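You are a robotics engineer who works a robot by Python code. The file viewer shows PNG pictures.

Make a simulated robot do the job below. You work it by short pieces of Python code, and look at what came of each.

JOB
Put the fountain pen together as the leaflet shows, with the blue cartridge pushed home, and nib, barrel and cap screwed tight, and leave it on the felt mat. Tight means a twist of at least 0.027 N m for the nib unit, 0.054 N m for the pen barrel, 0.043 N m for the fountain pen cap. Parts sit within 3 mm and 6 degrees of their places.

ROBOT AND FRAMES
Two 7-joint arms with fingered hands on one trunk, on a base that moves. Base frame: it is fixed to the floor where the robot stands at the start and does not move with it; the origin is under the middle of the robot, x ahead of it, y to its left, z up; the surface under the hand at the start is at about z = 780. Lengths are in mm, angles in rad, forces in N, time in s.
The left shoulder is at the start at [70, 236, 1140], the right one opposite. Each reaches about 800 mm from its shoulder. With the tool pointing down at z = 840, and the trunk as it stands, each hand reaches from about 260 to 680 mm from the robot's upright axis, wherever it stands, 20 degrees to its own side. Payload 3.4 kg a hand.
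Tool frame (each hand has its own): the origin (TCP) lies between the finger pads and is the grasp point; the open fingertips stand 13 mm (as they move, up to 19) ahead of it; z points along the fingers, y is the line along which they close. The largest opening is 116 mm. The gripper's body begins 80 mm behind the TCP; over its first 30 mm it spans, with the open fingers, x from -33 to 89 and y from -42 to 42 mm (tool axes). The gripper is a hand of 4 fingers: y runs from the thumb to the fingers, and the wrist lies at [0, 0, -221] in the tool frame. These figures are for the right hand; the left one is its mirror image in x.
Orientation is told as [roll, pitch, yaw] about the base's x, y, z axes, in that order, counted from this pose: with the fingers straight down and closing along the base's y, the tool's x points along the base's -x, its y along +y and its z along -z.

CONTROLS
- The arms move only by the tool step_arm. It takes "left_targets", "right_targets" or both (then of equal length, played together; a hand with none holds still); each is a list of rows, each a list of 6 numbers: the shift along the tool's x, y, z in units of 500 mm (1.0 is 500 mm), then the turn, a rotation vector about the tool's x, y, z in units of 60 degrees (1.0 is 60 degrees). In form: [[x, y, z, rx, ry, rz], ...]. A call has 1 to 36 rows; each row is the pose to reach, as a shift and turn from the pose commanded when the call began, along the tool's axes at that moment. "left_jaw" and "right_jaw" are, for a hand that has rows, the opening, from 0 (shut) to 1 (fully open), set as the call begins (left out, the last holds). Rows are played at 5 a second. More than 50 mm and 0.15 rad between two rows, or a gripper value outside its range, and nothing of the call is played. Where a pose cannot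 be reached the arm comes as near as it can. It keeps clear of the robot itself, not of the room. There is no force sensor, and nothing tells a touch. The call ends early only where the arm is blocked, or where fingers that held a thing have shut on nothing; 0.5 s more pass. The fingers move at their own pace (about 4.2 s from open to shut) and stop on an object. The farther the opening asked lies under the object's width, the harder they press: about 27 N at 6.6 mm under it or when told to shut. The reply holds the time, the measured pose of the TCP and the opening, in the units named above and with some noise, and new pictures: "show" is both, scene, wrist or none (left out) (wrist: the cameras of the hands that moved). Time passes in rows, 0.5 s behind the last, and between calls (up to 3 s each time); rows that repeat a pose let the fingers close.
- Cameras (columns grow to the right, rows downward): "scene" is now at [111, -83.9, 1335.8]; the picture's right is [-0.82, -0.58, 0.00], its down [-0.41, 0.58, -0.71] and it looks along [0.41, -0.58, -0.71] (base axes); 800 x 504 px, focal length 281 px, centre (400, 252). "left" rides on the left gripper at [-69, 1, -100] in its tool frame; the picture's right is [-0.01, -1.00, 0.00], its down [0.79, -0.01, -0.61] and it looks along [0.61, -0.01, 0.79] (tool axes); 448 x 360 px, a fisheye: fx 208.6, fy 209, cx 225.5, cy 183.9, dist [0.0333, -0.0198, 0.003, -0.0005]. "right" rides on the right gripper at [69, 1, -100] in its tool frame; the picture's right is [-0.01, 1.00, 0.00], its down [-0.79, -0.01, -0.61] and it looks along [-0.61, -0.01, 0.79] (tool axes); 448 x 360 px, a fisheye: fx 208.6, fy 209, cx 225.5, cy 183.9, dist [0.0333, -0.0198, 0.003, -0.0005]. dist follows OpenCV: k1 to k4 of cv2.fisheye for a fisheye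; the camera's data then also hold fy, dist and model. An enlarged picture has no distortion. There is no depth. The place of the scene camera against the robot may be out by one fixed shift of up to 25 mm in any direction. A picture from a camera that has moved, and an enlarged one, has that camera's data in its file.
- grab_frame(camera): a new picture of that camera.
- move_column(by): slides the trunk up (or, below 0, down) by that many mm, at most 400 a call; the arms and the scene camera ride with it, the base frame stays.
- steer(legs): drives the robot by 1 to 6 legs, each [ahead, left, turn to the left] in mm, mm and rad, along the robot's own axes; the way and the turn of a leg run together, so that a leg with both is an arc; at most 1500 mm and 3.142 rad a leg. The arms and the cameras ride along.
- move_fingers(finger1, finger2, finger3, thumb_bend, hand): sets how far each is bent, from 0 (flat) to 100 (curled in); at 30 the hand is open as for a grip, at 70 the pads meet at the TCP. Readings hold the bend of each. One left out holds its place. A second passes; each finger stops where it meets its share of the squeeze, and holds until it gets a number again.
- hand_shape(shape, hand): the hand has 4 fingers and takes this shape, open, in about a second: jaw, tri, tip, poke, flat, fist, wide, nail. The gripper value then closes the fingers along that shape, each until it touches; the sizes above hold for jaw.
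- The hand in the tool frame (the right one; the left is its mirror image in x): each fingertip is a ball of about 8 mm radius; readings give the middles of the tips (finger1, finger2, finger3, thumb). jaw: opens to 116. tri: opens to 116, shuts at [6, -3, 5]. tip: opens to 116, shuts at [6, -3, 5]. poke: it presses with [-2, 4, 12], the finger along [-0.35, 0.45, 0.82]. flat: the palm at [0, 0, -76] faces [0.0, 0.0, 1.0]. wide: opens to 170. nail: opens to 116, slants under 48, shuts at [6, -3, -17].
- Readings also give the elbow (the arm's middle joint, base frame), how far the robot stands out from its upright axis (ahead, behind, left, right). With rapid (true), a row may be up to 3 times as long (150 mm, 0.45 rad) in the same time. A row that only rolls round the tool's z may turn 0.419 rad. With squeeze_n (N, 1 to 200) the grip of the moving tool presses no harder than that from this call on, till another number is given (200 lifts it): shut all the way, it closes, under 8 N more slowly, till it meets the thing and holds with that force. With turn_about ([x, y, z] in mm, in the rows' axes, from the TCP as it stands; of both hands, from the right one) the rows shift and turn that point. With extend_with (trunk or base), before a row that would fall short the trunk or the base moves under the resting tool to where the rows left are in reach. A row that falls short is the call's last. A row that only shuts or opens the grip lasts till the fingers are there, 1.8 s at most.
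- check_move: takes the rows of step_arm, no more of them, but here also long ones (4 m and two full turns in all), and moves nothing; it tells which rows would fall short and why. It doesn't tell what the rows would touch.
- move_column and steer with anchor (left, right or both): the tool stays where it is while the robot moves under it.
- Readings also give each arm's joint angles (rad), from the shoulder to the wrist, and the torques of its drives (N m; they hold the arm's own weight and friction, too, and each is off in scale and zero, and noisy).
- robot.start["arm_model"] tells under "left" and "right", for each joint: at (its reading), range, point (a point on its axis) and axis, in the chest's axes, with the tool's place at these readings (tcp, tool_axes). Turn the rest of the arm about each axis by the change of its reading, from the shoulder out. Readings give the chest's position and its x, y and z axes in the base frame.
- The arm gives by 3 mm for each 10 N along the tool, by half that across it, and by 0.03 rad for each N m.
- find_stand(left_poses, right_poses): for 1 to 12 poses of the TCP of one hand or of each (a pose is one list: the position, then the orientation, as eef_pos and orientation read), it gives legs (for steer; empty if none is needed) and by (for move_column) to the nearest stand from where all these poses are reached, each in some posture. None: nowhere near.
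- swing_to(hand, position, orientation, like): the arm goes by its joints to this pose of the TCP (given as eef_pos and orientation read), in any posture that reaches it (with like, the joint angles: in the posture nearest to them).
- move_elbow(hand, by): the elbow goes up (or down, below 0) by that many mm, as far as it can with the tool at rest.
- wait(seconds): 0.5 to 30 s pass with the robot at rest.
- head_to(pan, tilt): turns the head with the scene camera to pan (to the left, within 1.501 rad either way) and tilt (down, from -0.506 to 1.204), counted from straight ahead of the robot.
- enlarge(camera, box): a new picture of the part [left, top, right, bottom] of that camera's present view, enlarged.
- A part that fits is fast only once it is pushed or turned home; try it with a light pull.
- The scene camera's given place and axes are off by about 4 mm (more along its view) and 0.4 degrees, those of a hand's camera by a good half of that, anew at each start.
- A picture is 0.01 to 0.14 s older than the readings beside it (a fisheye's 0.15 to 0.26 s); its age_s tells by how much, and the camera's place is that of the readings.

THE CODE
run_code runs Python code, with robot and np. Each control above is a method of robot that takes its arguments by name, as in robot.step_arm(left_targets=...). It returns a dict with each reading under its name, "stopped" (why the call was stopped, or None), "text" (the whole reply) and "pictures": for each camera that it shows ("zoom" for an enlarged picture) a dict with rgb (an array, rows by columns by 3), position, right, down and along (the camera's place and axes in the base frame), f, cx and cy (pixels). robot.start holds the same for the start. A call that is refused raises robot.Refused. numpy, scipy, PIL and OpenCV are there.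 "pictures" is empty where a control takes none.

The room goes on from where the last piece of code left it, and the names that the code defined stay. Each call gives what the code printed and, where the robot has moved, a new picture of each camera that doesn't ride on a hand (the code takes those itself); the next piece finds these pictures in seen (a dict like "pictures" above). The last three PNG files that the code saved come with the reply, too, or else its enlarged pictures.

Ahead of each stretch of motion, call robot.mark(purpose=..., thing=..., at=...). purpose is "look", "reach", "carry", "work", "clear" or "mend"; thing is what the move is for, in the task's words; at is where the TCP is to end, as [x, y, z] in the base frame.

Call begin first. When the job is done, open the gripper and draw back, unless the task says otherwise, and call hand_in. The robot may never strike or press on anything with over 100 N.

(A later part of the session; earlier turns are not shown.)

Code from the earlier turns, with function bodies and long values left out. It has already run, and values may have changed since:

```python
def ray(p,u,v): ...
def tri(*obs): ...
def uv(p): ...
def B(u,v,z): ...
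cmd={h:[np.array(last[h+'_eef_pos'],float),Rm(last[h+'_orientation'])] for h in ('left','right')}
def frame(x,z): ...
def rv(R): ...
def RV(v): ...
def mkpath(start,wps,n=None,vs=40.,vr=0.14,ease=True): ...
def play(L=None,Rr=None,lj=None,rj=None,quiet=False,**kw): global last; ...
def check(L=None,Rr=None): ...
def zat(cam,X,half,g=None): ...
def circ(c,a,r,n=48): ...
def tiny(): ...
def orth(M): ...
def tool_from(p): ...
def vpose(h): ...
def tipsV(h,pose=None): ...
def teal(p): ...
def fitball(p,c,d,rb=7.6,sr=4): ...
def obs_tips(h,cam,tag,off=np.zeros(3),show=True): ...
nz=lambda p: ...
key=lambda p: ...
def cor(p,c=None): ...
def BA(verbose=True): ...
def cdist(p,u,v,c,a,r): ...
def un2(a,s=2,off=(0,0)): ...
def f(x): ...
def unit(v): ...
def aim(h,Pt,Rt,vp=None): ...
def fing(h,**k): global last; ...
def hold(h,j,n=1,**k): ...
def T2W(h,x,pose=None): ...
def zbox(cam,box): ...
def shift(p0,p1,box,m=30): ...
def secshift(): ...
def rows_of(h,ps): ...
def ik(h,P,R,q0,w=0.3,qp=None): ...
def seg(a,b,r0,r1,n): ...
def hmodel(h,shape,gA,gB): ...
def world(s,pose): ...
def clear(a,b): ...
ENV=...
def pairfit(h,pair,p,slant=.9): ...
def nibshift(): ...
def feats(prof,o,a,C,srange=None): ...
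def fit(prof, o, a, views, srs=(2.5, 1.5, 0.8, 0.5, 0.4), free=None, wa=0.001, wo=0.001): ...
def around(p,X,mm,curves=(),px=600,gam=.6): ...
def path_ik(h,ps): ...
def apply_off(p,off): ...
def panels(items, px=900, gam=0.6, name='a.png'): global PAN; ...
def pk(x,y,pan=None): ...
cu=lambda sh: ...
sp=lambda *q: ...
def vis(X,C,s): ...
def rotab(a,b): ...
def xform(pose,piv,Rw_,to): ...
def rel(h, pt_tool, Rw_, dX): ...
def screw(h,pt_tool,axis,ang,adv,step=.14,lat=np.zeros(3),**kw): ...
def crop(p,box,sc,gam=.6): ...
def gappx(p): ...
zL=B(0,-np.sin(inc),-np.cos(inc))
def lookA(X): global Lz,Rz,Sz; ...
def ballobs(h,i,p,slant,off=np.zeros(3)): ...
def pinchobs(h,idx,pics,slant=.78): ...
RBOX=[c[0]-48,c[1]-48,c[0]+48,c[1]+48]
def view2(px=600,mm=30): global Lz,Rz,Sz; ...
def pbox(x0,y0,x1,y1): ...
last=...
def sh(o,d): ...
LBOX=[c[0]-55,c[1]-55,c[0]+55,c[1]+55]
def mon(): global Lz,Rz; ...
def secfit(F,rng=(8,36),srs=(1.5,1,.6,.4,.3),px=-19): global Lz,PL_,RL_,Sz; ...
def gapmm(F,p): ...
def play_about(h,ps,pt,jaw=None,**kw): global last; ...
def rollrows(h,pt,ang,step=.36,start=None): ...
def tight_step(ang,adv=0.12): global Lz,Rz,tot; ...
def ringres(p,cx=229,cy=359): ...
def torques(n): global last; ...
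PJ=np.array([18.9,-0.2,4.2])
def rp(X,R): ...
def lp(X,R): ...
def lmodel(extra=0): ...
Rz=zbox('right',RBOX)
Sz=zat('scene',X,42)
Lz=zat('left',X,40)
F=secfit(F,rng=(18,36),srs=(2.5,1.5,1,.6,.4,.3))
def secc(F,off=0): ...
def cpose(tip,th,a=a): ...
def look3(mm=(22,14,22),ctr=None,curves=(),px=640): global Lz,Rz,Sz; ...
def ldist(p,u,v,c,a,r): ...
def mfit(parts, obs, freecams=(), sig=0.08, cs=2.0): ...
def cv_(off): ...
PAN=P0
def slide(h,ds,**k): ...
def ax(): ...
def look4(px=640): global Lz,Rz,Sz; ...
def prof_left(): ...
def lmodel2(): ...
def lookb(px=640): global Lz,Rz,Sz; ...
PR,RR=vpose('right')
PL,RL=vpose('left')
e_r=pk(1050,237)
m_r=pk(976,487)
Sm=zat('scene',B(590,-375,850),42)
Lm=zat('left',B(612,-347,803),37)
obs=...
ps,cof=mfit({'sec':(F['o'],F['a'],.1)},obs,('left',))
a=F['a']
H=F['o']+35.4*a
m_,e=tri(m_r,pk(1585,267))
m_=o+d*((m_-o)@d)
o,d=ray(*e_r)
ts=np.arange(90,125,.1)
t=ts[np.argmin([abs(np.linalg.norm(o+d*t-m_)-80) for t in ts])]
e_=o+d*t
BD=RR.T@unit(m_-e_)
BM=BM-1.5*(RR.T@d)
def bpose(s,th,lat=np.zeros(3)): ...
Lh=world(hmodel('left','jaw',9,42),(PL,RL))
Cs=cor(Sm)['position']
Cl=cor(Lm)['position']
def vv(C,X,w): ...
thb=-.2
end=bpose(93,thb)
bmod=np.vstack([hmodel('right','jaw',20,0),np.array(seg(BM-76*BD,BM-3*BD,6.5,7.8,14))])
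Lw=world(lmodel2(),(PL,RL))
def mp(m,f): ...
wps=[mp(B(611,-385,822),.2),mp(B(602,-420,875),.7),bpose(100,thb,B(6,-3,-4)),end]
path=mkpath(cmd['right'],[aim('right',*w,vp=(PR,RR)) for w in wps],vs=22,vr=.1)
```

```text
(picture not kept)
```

```python
wps[0]=mp(B(612,-374,825),.25)
path=mkpath(cmd['right'],[aim('right',*w,vp=(PR,RR)) for w in wps],vs=22,vr=.1)
cl=[(clear(world(bmod,p),Lw)[0],clear(world(bmod,p),ENV['red'])[0],clear(world(bmod,p),ENV['box'])[0]) for p in path];print(cl)
assert min(c[0] for c in cl[:-2])>12
robot.mark(purpose='carry',thing='pen barrel',at=list(map(float,path[-1][0])))
play(None,path+path[-1:])
look3(mm=(25,25,25),ctr=F['o']+90*a)
```

```text
[(21.7, 16.6, 34.8), (22.8, 37.6, 34.0), (27.7, 66.7, 52.3), (23.5, 76.6, 76.3), (26.0, 79.9, 103.4), (30.2, 94.1, 110.6), (19.2, 118.0, 129.4), (11.6, 129.6, 141.8), (4.3, 134.6, 147.6)]
right t 231.6 pos [ 574.496 -440.775  958.3  ] err [-0.951  0.043 -0.567] [-0.003 -0.006 -0.   ] gap 1.5 bend [63.0, 70.0, 72.0, 70.0] 
  tips [[19.0, 17.6, 4.5], [-19.1, 8.1, 4.3], [-19.1, -4.0, 5.2], [19.2, -6.5, 5.2]] 
  q [1.595, 0.553, -1.477, 1.916, 1.573, -1.587, -2.002] tau [16.39, -0.75, 9.32, -0.73, -0.09, -0.15, 0.02]
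at 232 s; pictures: scene, a.png
```

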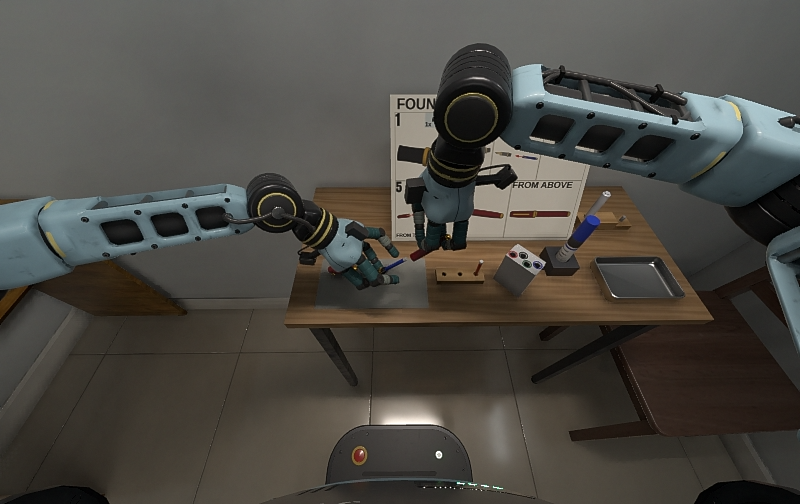

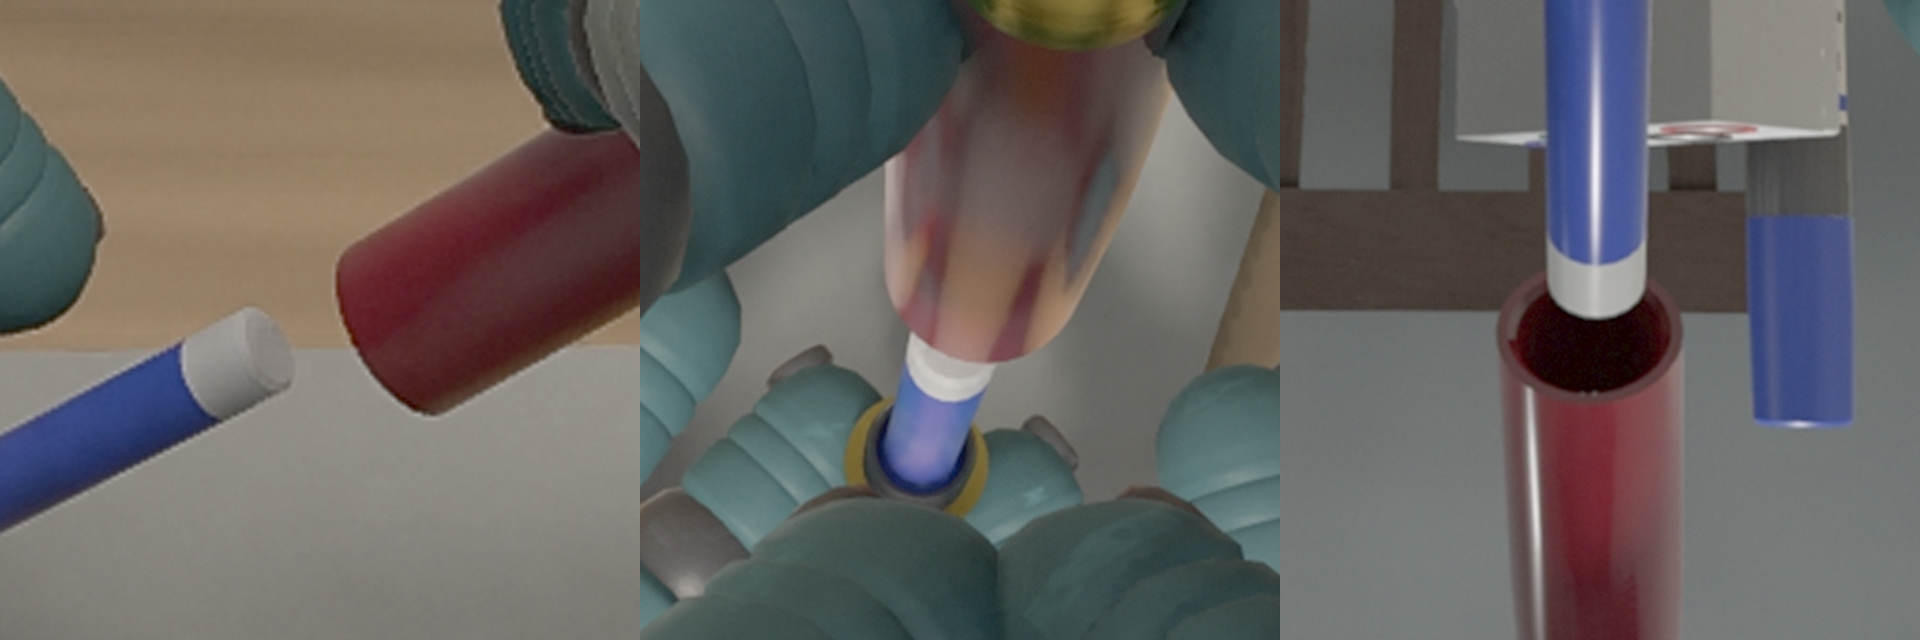

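```python
PR,RR=vpose('right')
obs=[('sec',84.7,.2,3.2,.2,[(241,325),(252,308),(278,322),(294,360),(283,388),(258,375),(1597,319),(1565,310),(1630,310)]),
('sec',78.9,.2,3.6,.1,[(181,360),(192,395),(218,421),(1548,243),(1597,265),(1646,243),(915,390),(945,402),(980,392)]),
('sec',25.5,.1,7.5,.1,[(845,460),(865,412),(988,460),(970,505)]),
('sec',None,0,3.6,.1,[(10,430),(150,357),(10,527),(180,441),(1546,10),(1547,200),(1652,10),(1648,200)]),
('bar',0,.01,7.4,.15,[(336,280),(345,328),(380,383),(425,414),(1497,330),(1520,287),(1665,291),(1683,335),(1655,386),(1590,404),(1525,383),(890,295),(925,345),(985,362),(1040,348)]),
('bar',None,0,7.4,.15,[(370,236),(450,188),(540,137),(460,403),(550,355),(630,308),(1502,400),(1508,520),(1514,630),(1683,400),(1682,520),(1680,630),(885,250),(886,170),(1100,260),(1140,175)])]
ps,cof=mfit({'sec':(F['o'],F['a'],.01),'bar':(F['o']+95*a,a,.05)},obs,('left','right'))
Fr=frame(zL,ps['sec'][1]);print('mouth rel',Fr.T@(ps['bar'][0]-ps['sec'][0]),'dir',Fr.T@ps['bar'][1])
print('in tool',RR.T@(ps['bar'][0]+cof[1]-PR),RR.T@ps['bar'][1],BM,BD);tiny()
```

```text
rms 0.13 geom [(84.74, 3.37), (78.77, 3.65), (25.52, 7.37), (None, 3.58), (-0.0, 7.47), (None, 7.49)] cam [array([0.4, 2.2, 0.2]), array([ 0.5, -1.7,  2.8])]
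sec [ 570.551 -338.288  843.449] [ 0.021 -0.746  0.666]
bar [ 571.951 -411.698  903.318] [ 0.04  -0.724  0.689]
mouth rel [ 4.229 -0.556 94.642] dir [-0.032  0.02   0.999]
in tool [-25.092   1.017  55.151] [ 0.681  0.066 -0.73 ] [-28.542  -0.023  56.152] [-0.7   -0.082  0.709]
at 232 s; pictures: t.png
```

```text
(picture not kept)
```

```python
F['o'],F['a']=ps['sec'];a=F['a'];H=F['o']+35.4*a
BM=RR.T@(ps['bar'][0]+cof[1]-PR);BD=-RR.T@ps['bar'][1]
Rw=rotab(ps['bar'][1],a);lat=Fr@np.array([-4.4,.55,0])
path=[rel('right',BM,RV(rv(Rw)*k),lat*k-a*t) for k,t in ((.7,2),(1,6),(1,14),(1,25),(1,37),(1,47),(1,53),(1,55),(1,55.3))]
robot.mark(purpose='carry',thing='pen barrel',at=list(map(float,path[-1][0])))
play(None,path);print(last['left_joint torques'])
look3(mm=(22,22,22),ctr=F['o']+40*a)
```

```text
right t 233.7 pos [ 573.005 -396.675  925.2  ] err [-0.752  1.701  0.76 ] [-0.001  0.002  0.003] gap 1.6 bend [63.0, 70.0, 72.0, 70.0] 
  tips [[19.0, 17.6, 4.5], [-19.1, 8.1, 4.3], [-19.1, -4.0, 5.2], [19.2, -6.5, 5.2]] 
  q [1.534, 0.431, -1.522, 1.861, 1.477, -1.51, -1.918] tau [16.43, -1.05, 8.7, 0.09, -0.24, 0.07, 0.06]
[11.78, 1.14, 6.66, -0.08, 0.56, -0.47, 0.08]
at 234 s; pictures: scene, a.png
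```

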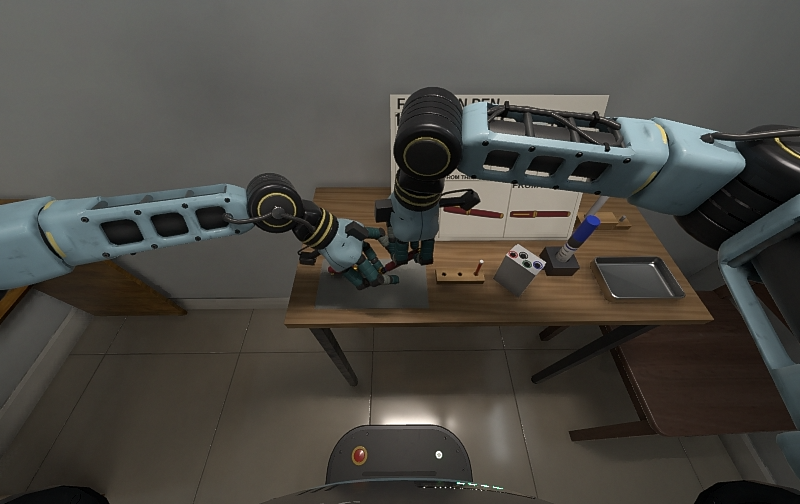

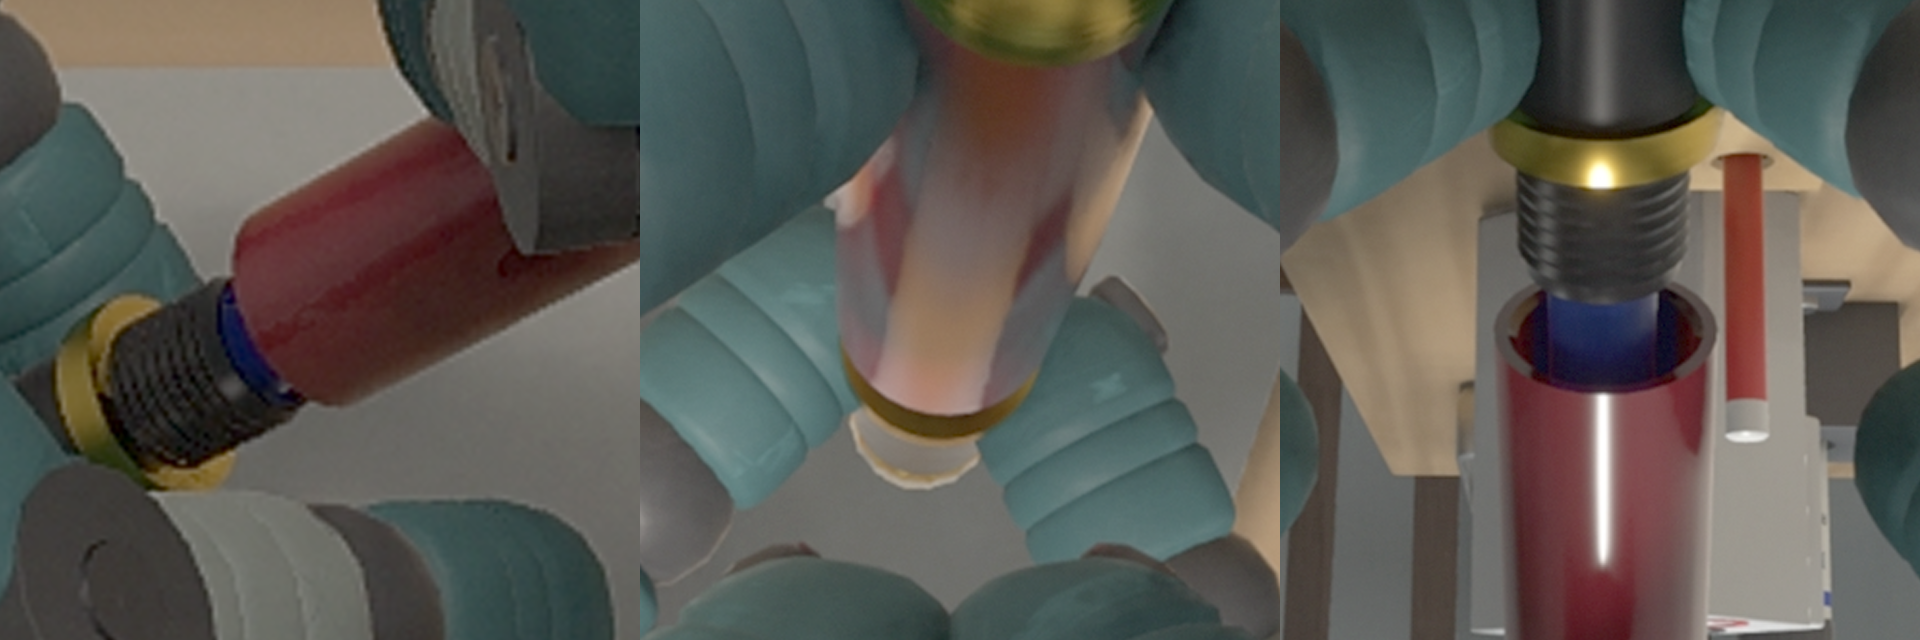

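```python
PR,RR=vpose('right')
obs=[('sec',35.4,.1,4.35,.1,[(219,310),(228,288),(230,352),(262,391),(290,401)]),
('sec',25.5,.1,7.4,.1,[(89,345),(100,310),(130,295),(158,303),(233,468),(1490,143),(1520,173),(1600,188),(1685,173),(1720,140)]),
('sec',22.3,.1,7.5,.1,[(55,370),(65,335),(72,435),(1515,123),(1600,138),(1690,122),(862,410),(935,439),(1005,418)]),
('sec',35.4,.1,5.1,.1,[(1603,304),(1555,293),(1650,293)]),
('bar',0,.01,7.45,.1,[(234,255),(243,305),(275,365),(320,403),(1495,330),(1520,291),(1692,291),(1717,333),(1685,377),(1605,393),(1525,376),(845,345),(880,397),(940,415),(1000,401),(1035,370)]),
('bar',None,0,7.45,.1,[(280,196),(350,158),(425,120),(370,393),(500,327),(630,265),(1500,400),(1507,520),(1513,630),(1714,400),(1712,520),(1707,630),(837,300),(835,220),(1065,305),(1110,205)])]
ps,cof=mfit({'sec':(F['o'],F['a'],.005),'bar':(F['o']+39.5*a,a,.05)},obs,('left','right'))
Fr=frame(zL,ps['sec'][1]);print('mouth rel',Fr.T@(ps['bar'][0]-ps['sec'][0]),'dir',Fr.T@ps['bar'][1])
def cv_(off): return [circ(ps[k][0]+off+ps[k][1]*s,ps[k][1],r) for k,s,r in (('sec',22.3,7.5),('sec',25.5,7.4),('sec',35.4,5.1),('bar',0,7.45))]
c=F['o']+40*a;P0=PAN;panels([(Sz,c,22,cv_(0)),(Rz,c,22,cv_(cof[1])),(Lz,c,22,cv_(cof[0]))],px=640);PAN=P0
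```

```text
rms 0.1 geom [(35.37, 4.52), (25.53, 7.46), (22.27, 7.39), (35.43, 5.1), (0.0, 7.48), (None, 7.48)] cam [array([-0.1,  0.6, -0.3]), array([ 0.8, -2.8,  0.4])]
sec [ 570.608 -338.022  843.668] [ 0.027 -0.744  0.668]
bar [ 571.835 -367.323  871.324] [ 0.035 -0.755  0.655]
mouth rel [-0.99   0.154 40.298] dir [0.018 0.008 1.   ]
at 234 s; pictures: a.png
```

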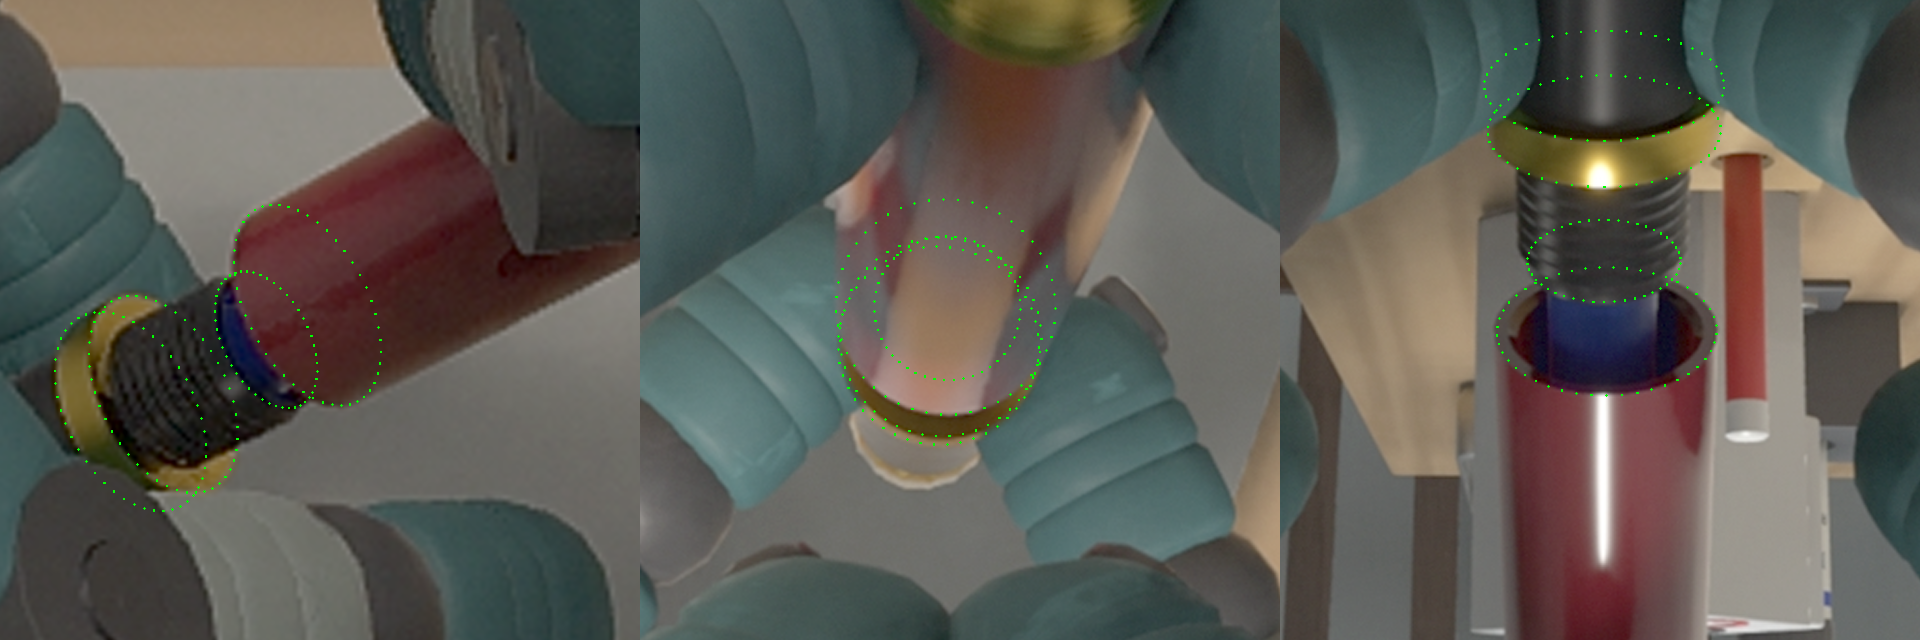

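```python
F['o'],F['a']=ps['sec'];a=F['a'];H=F['o']+35.4*a
ds=[Fr@np.array(x) for x in ([.8,-.1,-2.5],[.8,-.1,-6],[.8,-.1,-9.5],[.8,-.1,-11.3],[.8,-.1,-11.6])]
robot.mark(purpose='carry',thing='pen barrel',at=list(map(float,cmd['right'][0]+ds[-1])))
slide('right',ds);print(last['left_joint torques'])
look3(mm=(22,22,22),ctr=F['o']+35*a)
```

```text
right t 235.3 pos [ 573.421 -389.441  916.2  ] err [0.072 0.845 0.103] [-0.003  0.002  0.003] gap 1.9 bend [63.0, 70.0, 72.0, 71.0] 
  tips [[19.5, 17.9, 4.8], [-19.1, 8.1, 4.3], [-19.1, -4.0, 5.2], [19.0, -7.7, 4.2]] 
  q [1.522, 0.403, -1.534, 1.841, 1.459, -1.499, -1.908] tau [16.63, -1.71, 8.88, -0.16, -0.18, 0.21, 0.05]
[11.96, 0.69, 7.13, 0.26, 0.69, -0.74, 0.09]
at 235 s; pictures: scene, a.png
```

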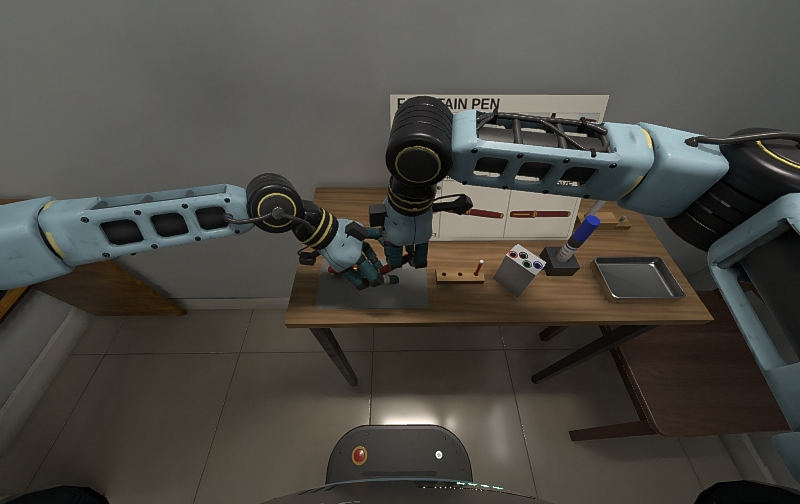

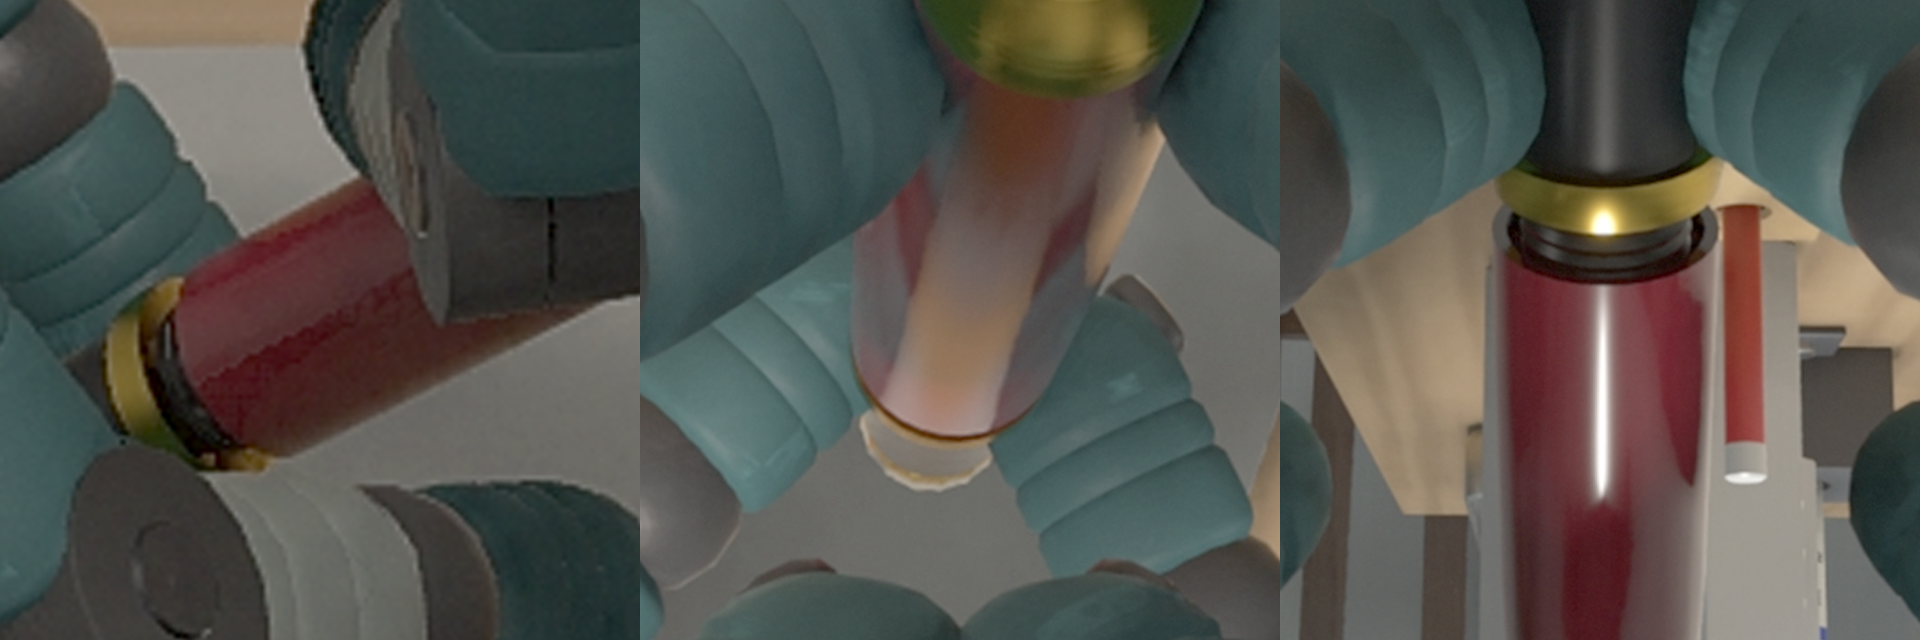

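```python
PR,RR=vpose('right');SP=29.2+67
def rpose(s,th,F=F):
    R_=frame(zL,-F['a'])@RV([0,0,th]);return (F['o']+s*F['a']-R_@PJ,R_)
end=rpose(SP,-.58);print(ik('right',*end,np.array(last['right_joint angles'])))
P1=aim('right',*end,vp=(PR,RR));p0,Rc0=cmd['right'];path=[]
for k in (.06,.2,.34,.48,.62,.76,.88,.97,1):
    R_=Rc0@RV(rv(Rc0.T@P1[1])*k);c=(p0+Rc0@PJ)*(1-min(1,2.5*k))+(P1[0]+P1[1]@PJ)*min(1,2.5*k)+a*4*np.sin(np.pi*k**.5);path.append((c-R_@PJ,R_))
hm=hmodel('right','jaw',30,30);bw=np.array(seg(F['o']+30*a,F['o']+104*a,7.5,6.3,16))
print([(clear(world(hm,p),Lh)[0],clear(world(hm,p),bw)[0]) for p in [(PR,RR)]+path]);check(None,path)
robot.mark(purpose='reach',thing='pen barrel',at=list(map(float,path[-1][0])))
slide('right',[a*1.,a*1.5],rj=30,quiet=True)
play(None,path);print(last['left_joint torques'])
def look5(px=640):
    global Sz,Rz,Lz
    c=F['o']+45*F['a'];Sz=zat('scene',c,42);Rz=zbox('right',RBOX);Lz=zbox('left',LBOX)
    panels([(Sz,c,36),(Rz,T2W('right',PJ),22),(Lz,T2W('left',[-14,-1,3]),22)],px=px)
look5()
```

```text
(array([ 1.09 ,  0.895, -1.255,  2.01 ,  1.781, -0.936, -2.834]), np.float64(0.0009121477215580569))
[(8.5, 1.7), (10.7, 3.0), (12.7, 4.8), (14.3, 6.8), (16.5, 6.2), (18.9, 6.2), (21.3, 6.3), (23.3, 6.3), (24.9, 6.3), (25.4, 6.3)]
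every row is in reach
right fingertips at the last pose, as now bent (base frame): [[352.0, -600.0, 900.0], [350.0, -573.0, 929.0], [361.0, -572.0, 933.0], [375.0, -600.0, 911.0]]
right t 239.2 pos [ 563.762 -401.777  923.5  ] err [1.449 1.16  0.981] [ 0.002 -0.005  0.003] gap 29.8 bend [59.0, 60.0, 60.0, 59.0] 
  tips [[19.3, 23.0, 5.0], [-19.0, 22.3, 4.9], [-19.1, -22.7, 5.5], [18.8, -23.3, 3.4]] 
  q [1.14, 0.899, -1.309, 2.014, 1.801, -0.904, -2.833] tau [13.76, 0.97, 8.91, 0.85, 0.3, 0.41, -0.02]
[12.03, 0.72, 6.7, 0.2, 0.53, -0.47, 0.06]
at 239 s; pictures: scene, a.png
```

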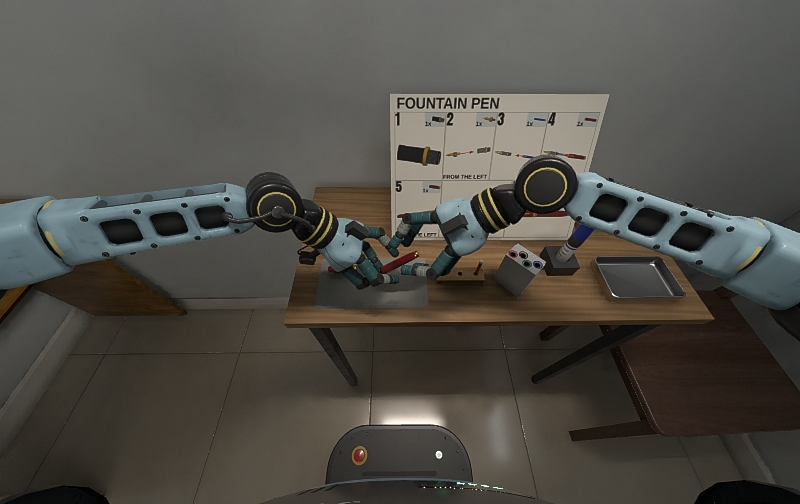

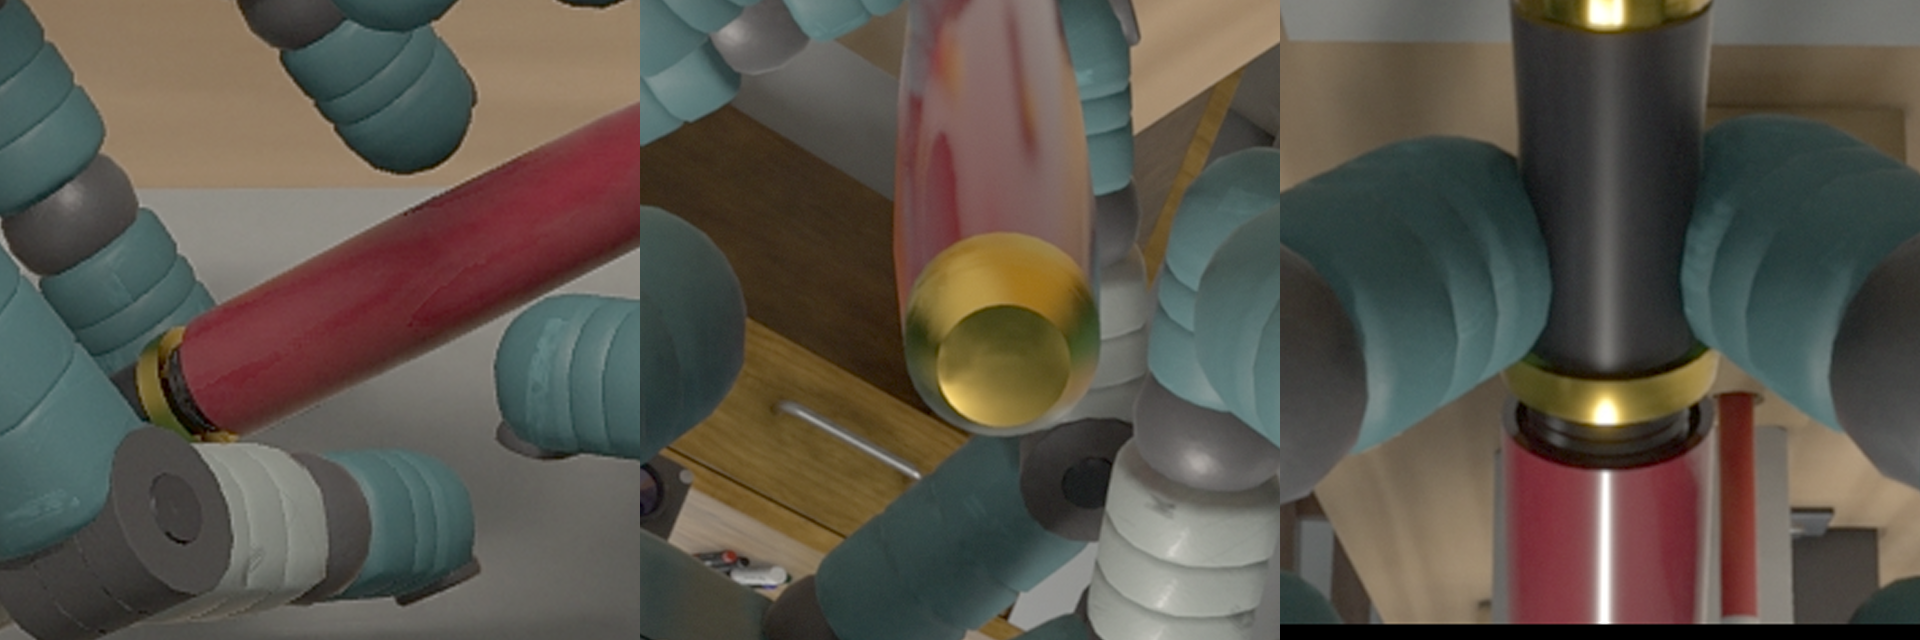

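```python
PR,RR=vpose('right');c=PR+RR@PJ
Se=zat('scene',c,42);Le=zat('left',c,37)
bs,cs=pinchobs('right',[0,3],[Se,Rz])
panels([(Se,c,36,cs[0]),(Rz,c,28,cs[1]),(Le,c,36)],px=640);
```

```text
0 [ 557.035 -418.529  895.783] [0.83, 0.83] [15, 11]
3 [ 593.919 -401.244  918.041] [0.55, 0.55] [24, 18]
at 239 s; pictures: a.png
```

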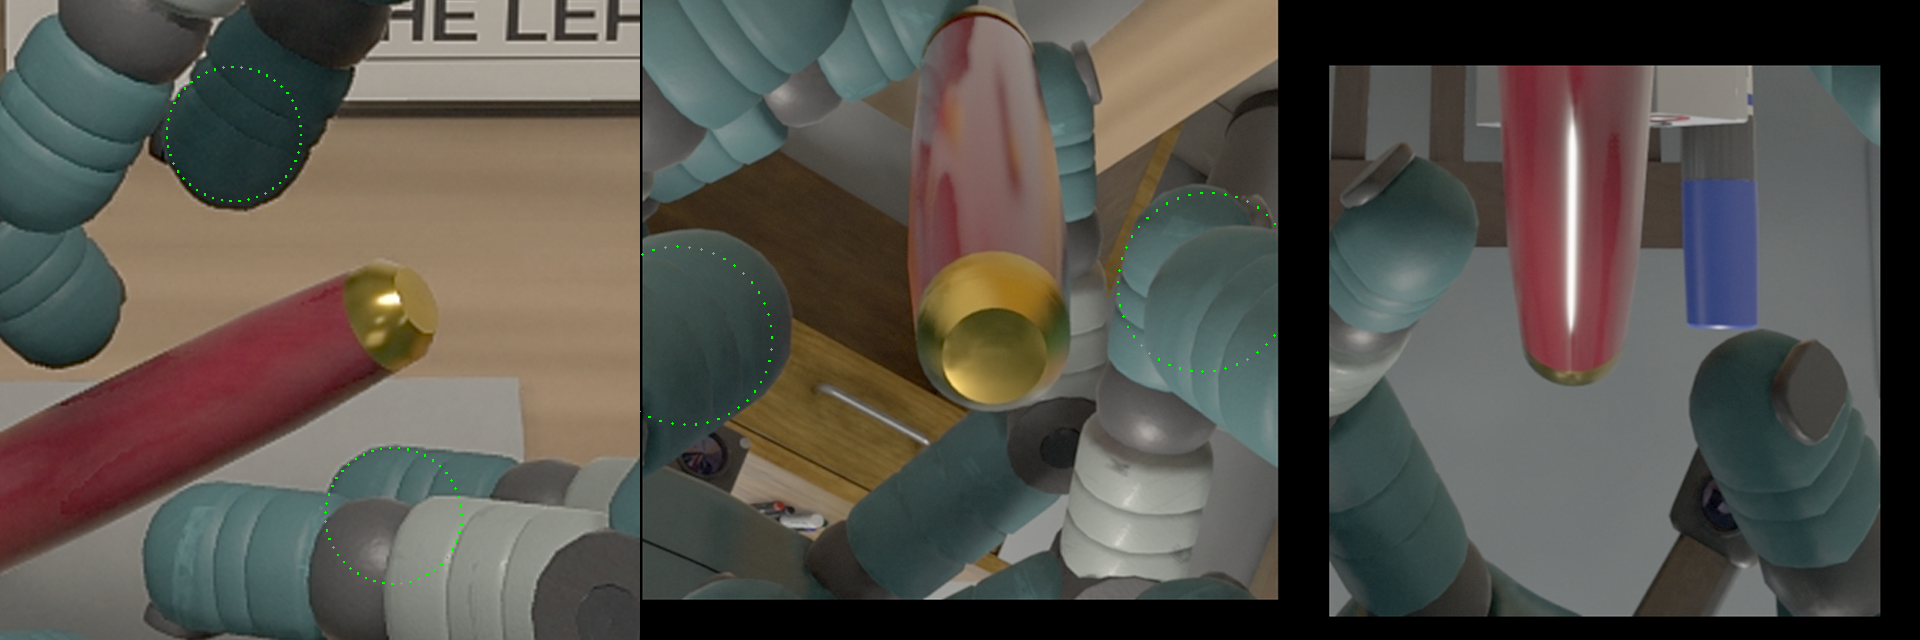

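```python
def T3(*pts): 
    x,e=tri(*[pk(*p) for p in pts]);print(uv(x),e);return x
th_=T3((236,138),(698,323),(1760,400));f1_=T3((395,518),(1240,319),(1410,224));gb=T3((378,316),(994,327),(1573,329))
mid=(th_+f1_)/2;a2=unit(gb-(F['o']+17*F['a']));print(uv(a2),np.linalg.norm(gb-(F['o']+17*F['a']))+17)
X=gb+a2*((mid-gb)@a2);print('mid in tool',RR.T@(mid-PR),'axis off',RR.T@(X-mid),'from boundary',(gb-mid)@a2,'dir',RR.T@a2);tiny()
```

```text
[ 592.859 -401.801  916.257] [0.95, 1.11, 2.06]
[ 553.396 -418.837  897.775] [1.06, 0.27, 1.1]
[ 573.023 -417.249  909.394] [0.86, 0.56, 1.18]
[ 0.023 -0.774  0.632] 102.98546613325
mid in tool [18.223  1.214  5.135] axis off [1.98  1.611 0.108] from boundary 6.867447014775145 dir [ 0.032  0.028 -0.999]
at 239 s; pictures: t.png
```

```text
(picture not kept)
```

```python
F['o']=F['o']+17*F['a']-17*a2;F['a']=a2;Rw=rotab(-RR[:,2],a2);a=a2;d=RR@np.array([2.1,2.2,1])
robot.mark(purpose='reach',thing='pen barrel',at=list(map(float,rel('right',PJ,Rw,d)[0])))
play(None,[rel('right',PJ,RV(rv(Rw)*k),d*k) for k in (.7,1,1)],rj=21)
look5()
```

```text
right t 240.4 pos [ 562.536 -402.729  920.7  ] err [0.947 2.005 0.795] [ 0.003 -0.001  0.002] gap 20.2 bend [63.0, 63.0, 63.0, 63.0] 
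  tips [[19.5, 18.9, 4.9], [-18.8, 18.0, 4.2], [-19.0, -17.9, 5.6], [18.6, -18.8, 4.7]] 
  q [1.103, 0.92, -1.299, 2.023, 1.819, -0.864, -2.875] tau [13.99, 0.92, 8.43, 1.19, 0.24, 0.38, 0.02]
at 240 s; pictures: scene, a.png
```

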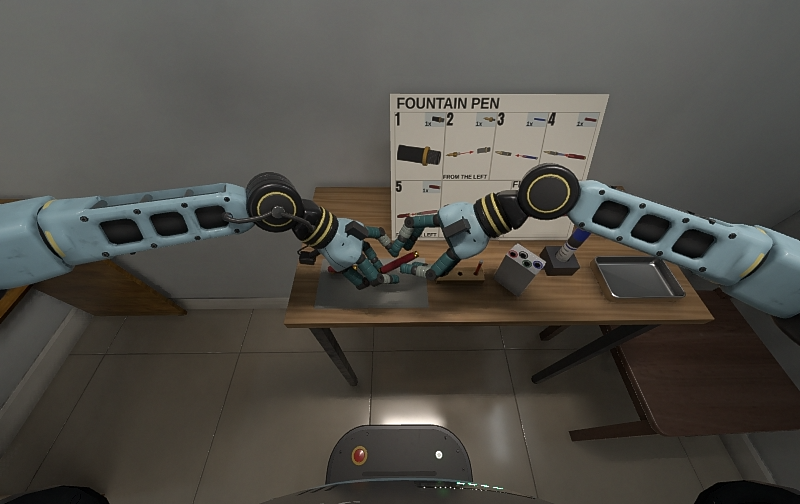

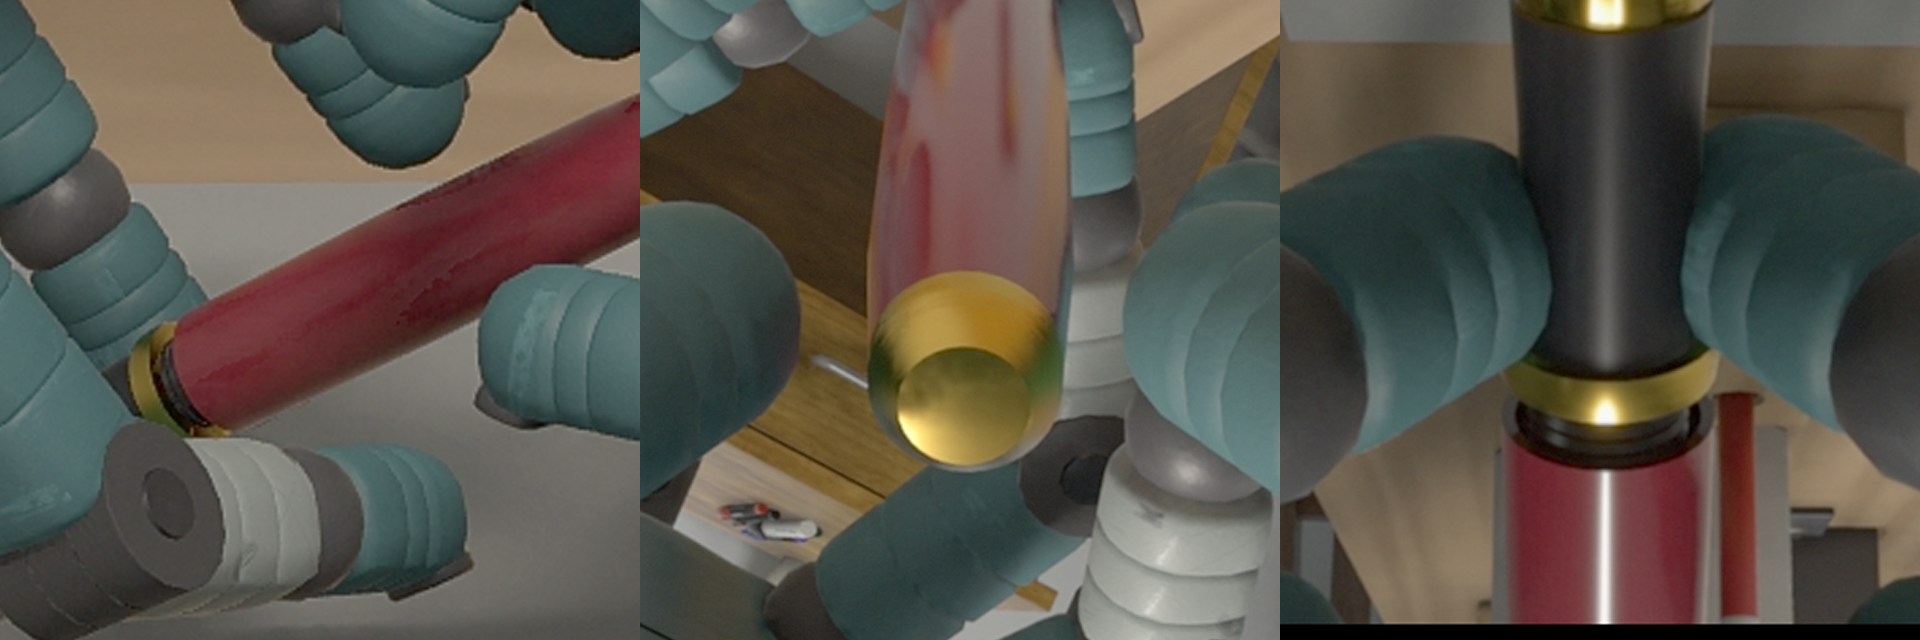

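```python
START=[cmd['right'][0].copy(),cmd['right'][1].copy()];PB_=np.array([18.9,0,4.2])
robot.mark(purpose='work',thing='pen barrel',at=list(map(float,cmd['right'][0])))
hold('right',0,squeeze_n=14)
def rep(): print('t',last['clock'],'q7',last['right_joint angles'][6],'R7',last['right_joint torques'][6],'L',last['left_joint torques'][4:],'Lt',last['left_fingertips'][0],last['left_fingertips'][3],'Rt',last['right_fingertips'][0],last['right_fingertips'][3])
screw('right',PB_,-a,2.2,1.6);rep();turned=2.2
look5()
```

```text
right t 242.0 pos [ 562.536 -402.729  920.5  ] err [0.947 2.005 0.595] [ 0.003 -0.001  0.002] gap 6.1 bend [67.0, 71.0, 72.0, 67.0] 
  tips [[20.0, 12.0, 3.8], [-18.7, 5.7, 4.0], [-18.6, -3.8, 3.6], [18.5, -11.4, 3.7]] 
  q [1.103, 0.92, -1.299, 2.023, 1.82, -0.864, -2.875] tau [14.32, 0.8, 8.71, 0.93, 0.22, 0.41, 0.03]
t 245.7 q7 -0.862 R7 0.14 L [0.66, -1.14, 0.1] Lt [-19.0, 0.4, -2.5] [-19.8, -16.9, 6.7] Rt [18.3, 11.7, 4.7] [19.0, -12.1, 4.1]
at 246 s; pictures: scene, a.png
```

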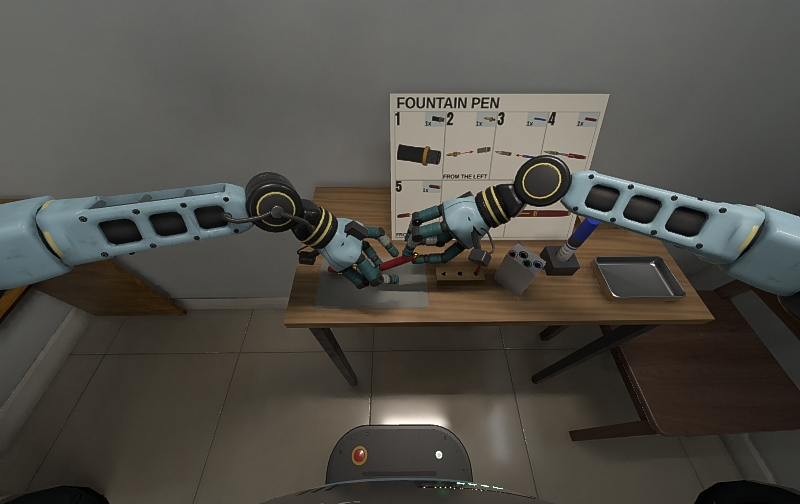

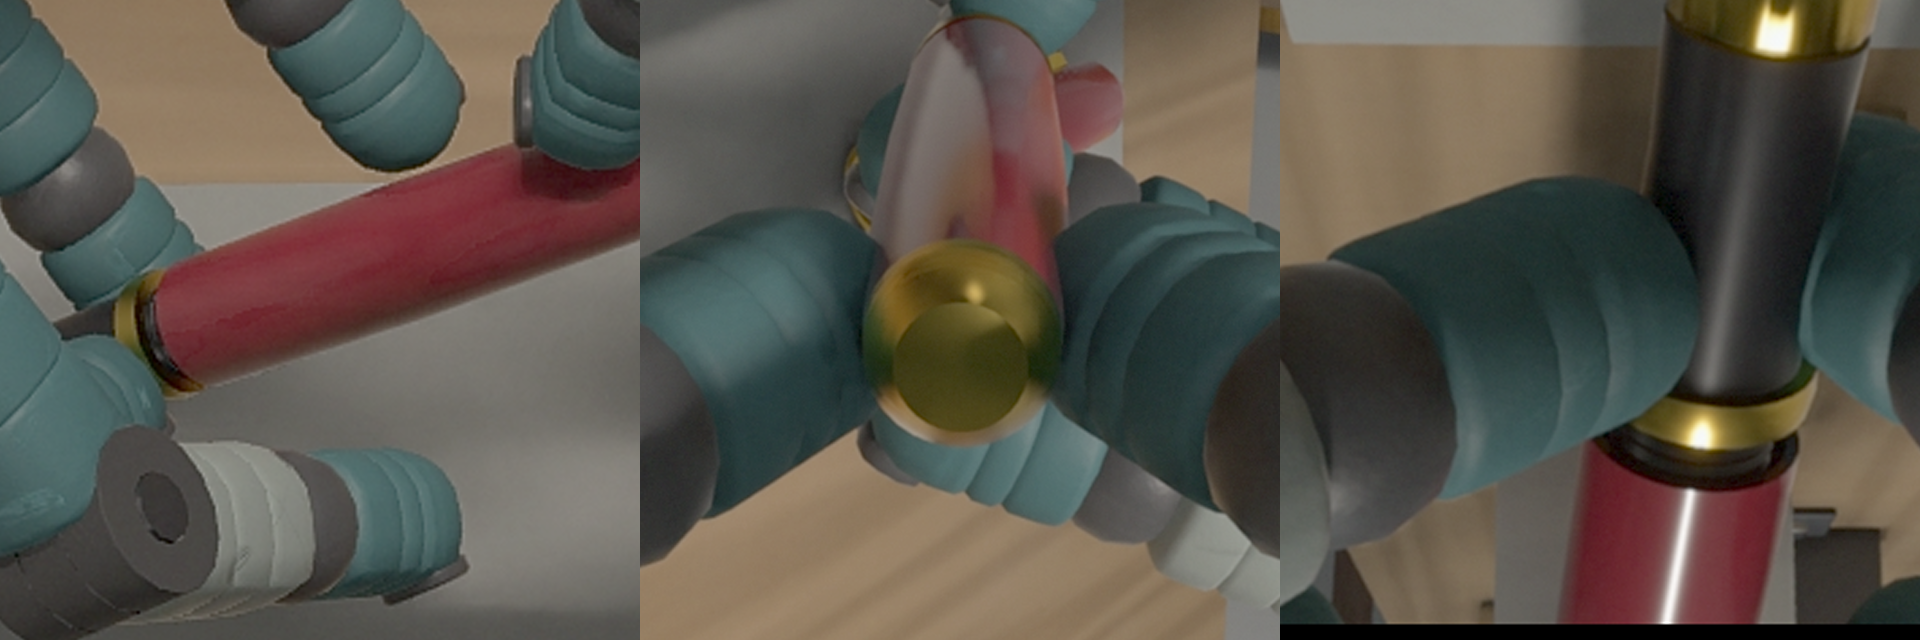

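```python
robot.mark(purpose='mend',thing='pen barrel',at=list(map(float,cmd['right'][0])))
screw('right',PB_,-a,-.6,-.8,step=.12);rep();turned-=.6
look5()
```

```text
t 247.2 q7 -1.388 R7 0.0 L [0.54, -0.95, 0.09] Lt [-19.0, 0.4, -2.5] [-19.8, -16.9, 6.7] Rt [18.3, 11.7, 4.7] [19.0, -12.1, 4.1]
at 247 s; pictures: scene, a.png
```

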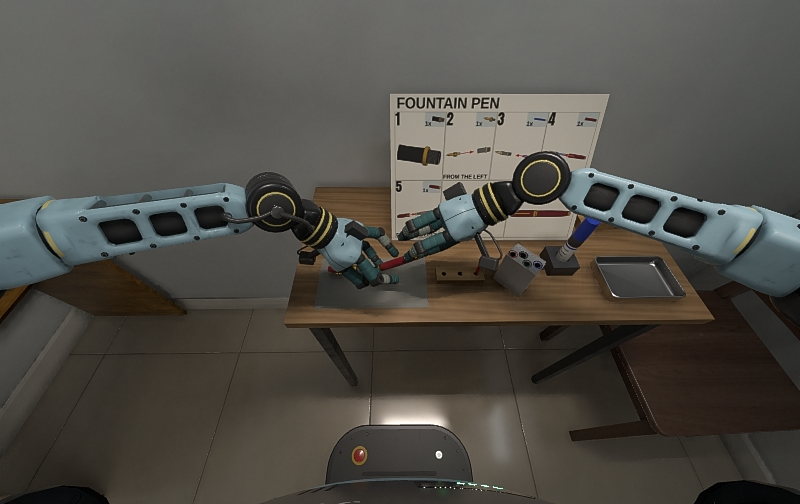

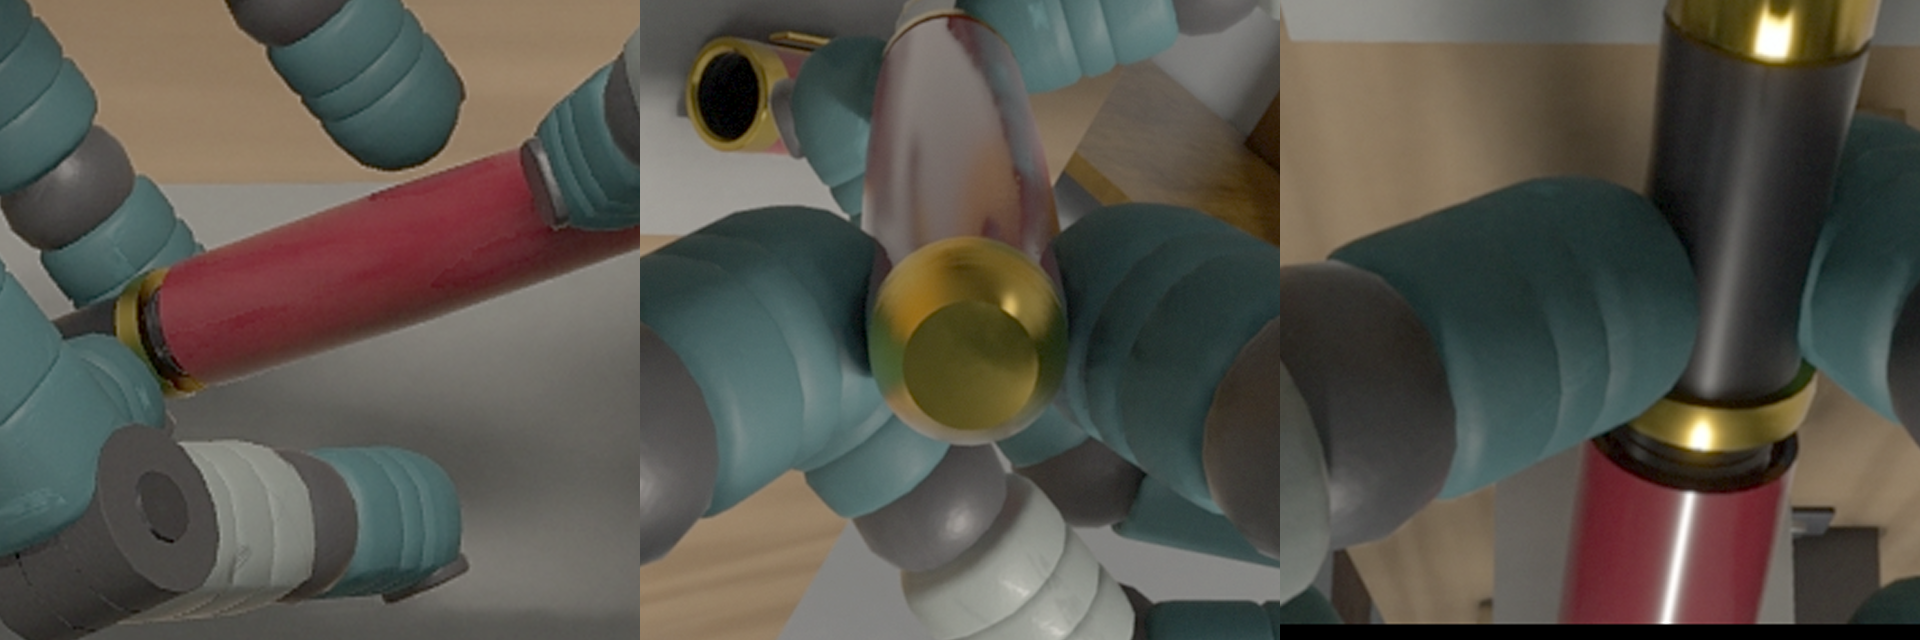

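```python
slide('right',[a*2,a*4,a*5,a*5.2],quiet=True);rep()
look5()
```

```text
t 248.1 q7 -1.389 R7 0.04 L [-0.05, 0.25, 0.1] Lt [-19.0, 0.4, -2.5] [-17.8, -16.8, 6.5] Rt [18.3, 11.7, 4.7] [19.0, -12.1, 4.1]
at 248 s; pictures: scene, a.png
```

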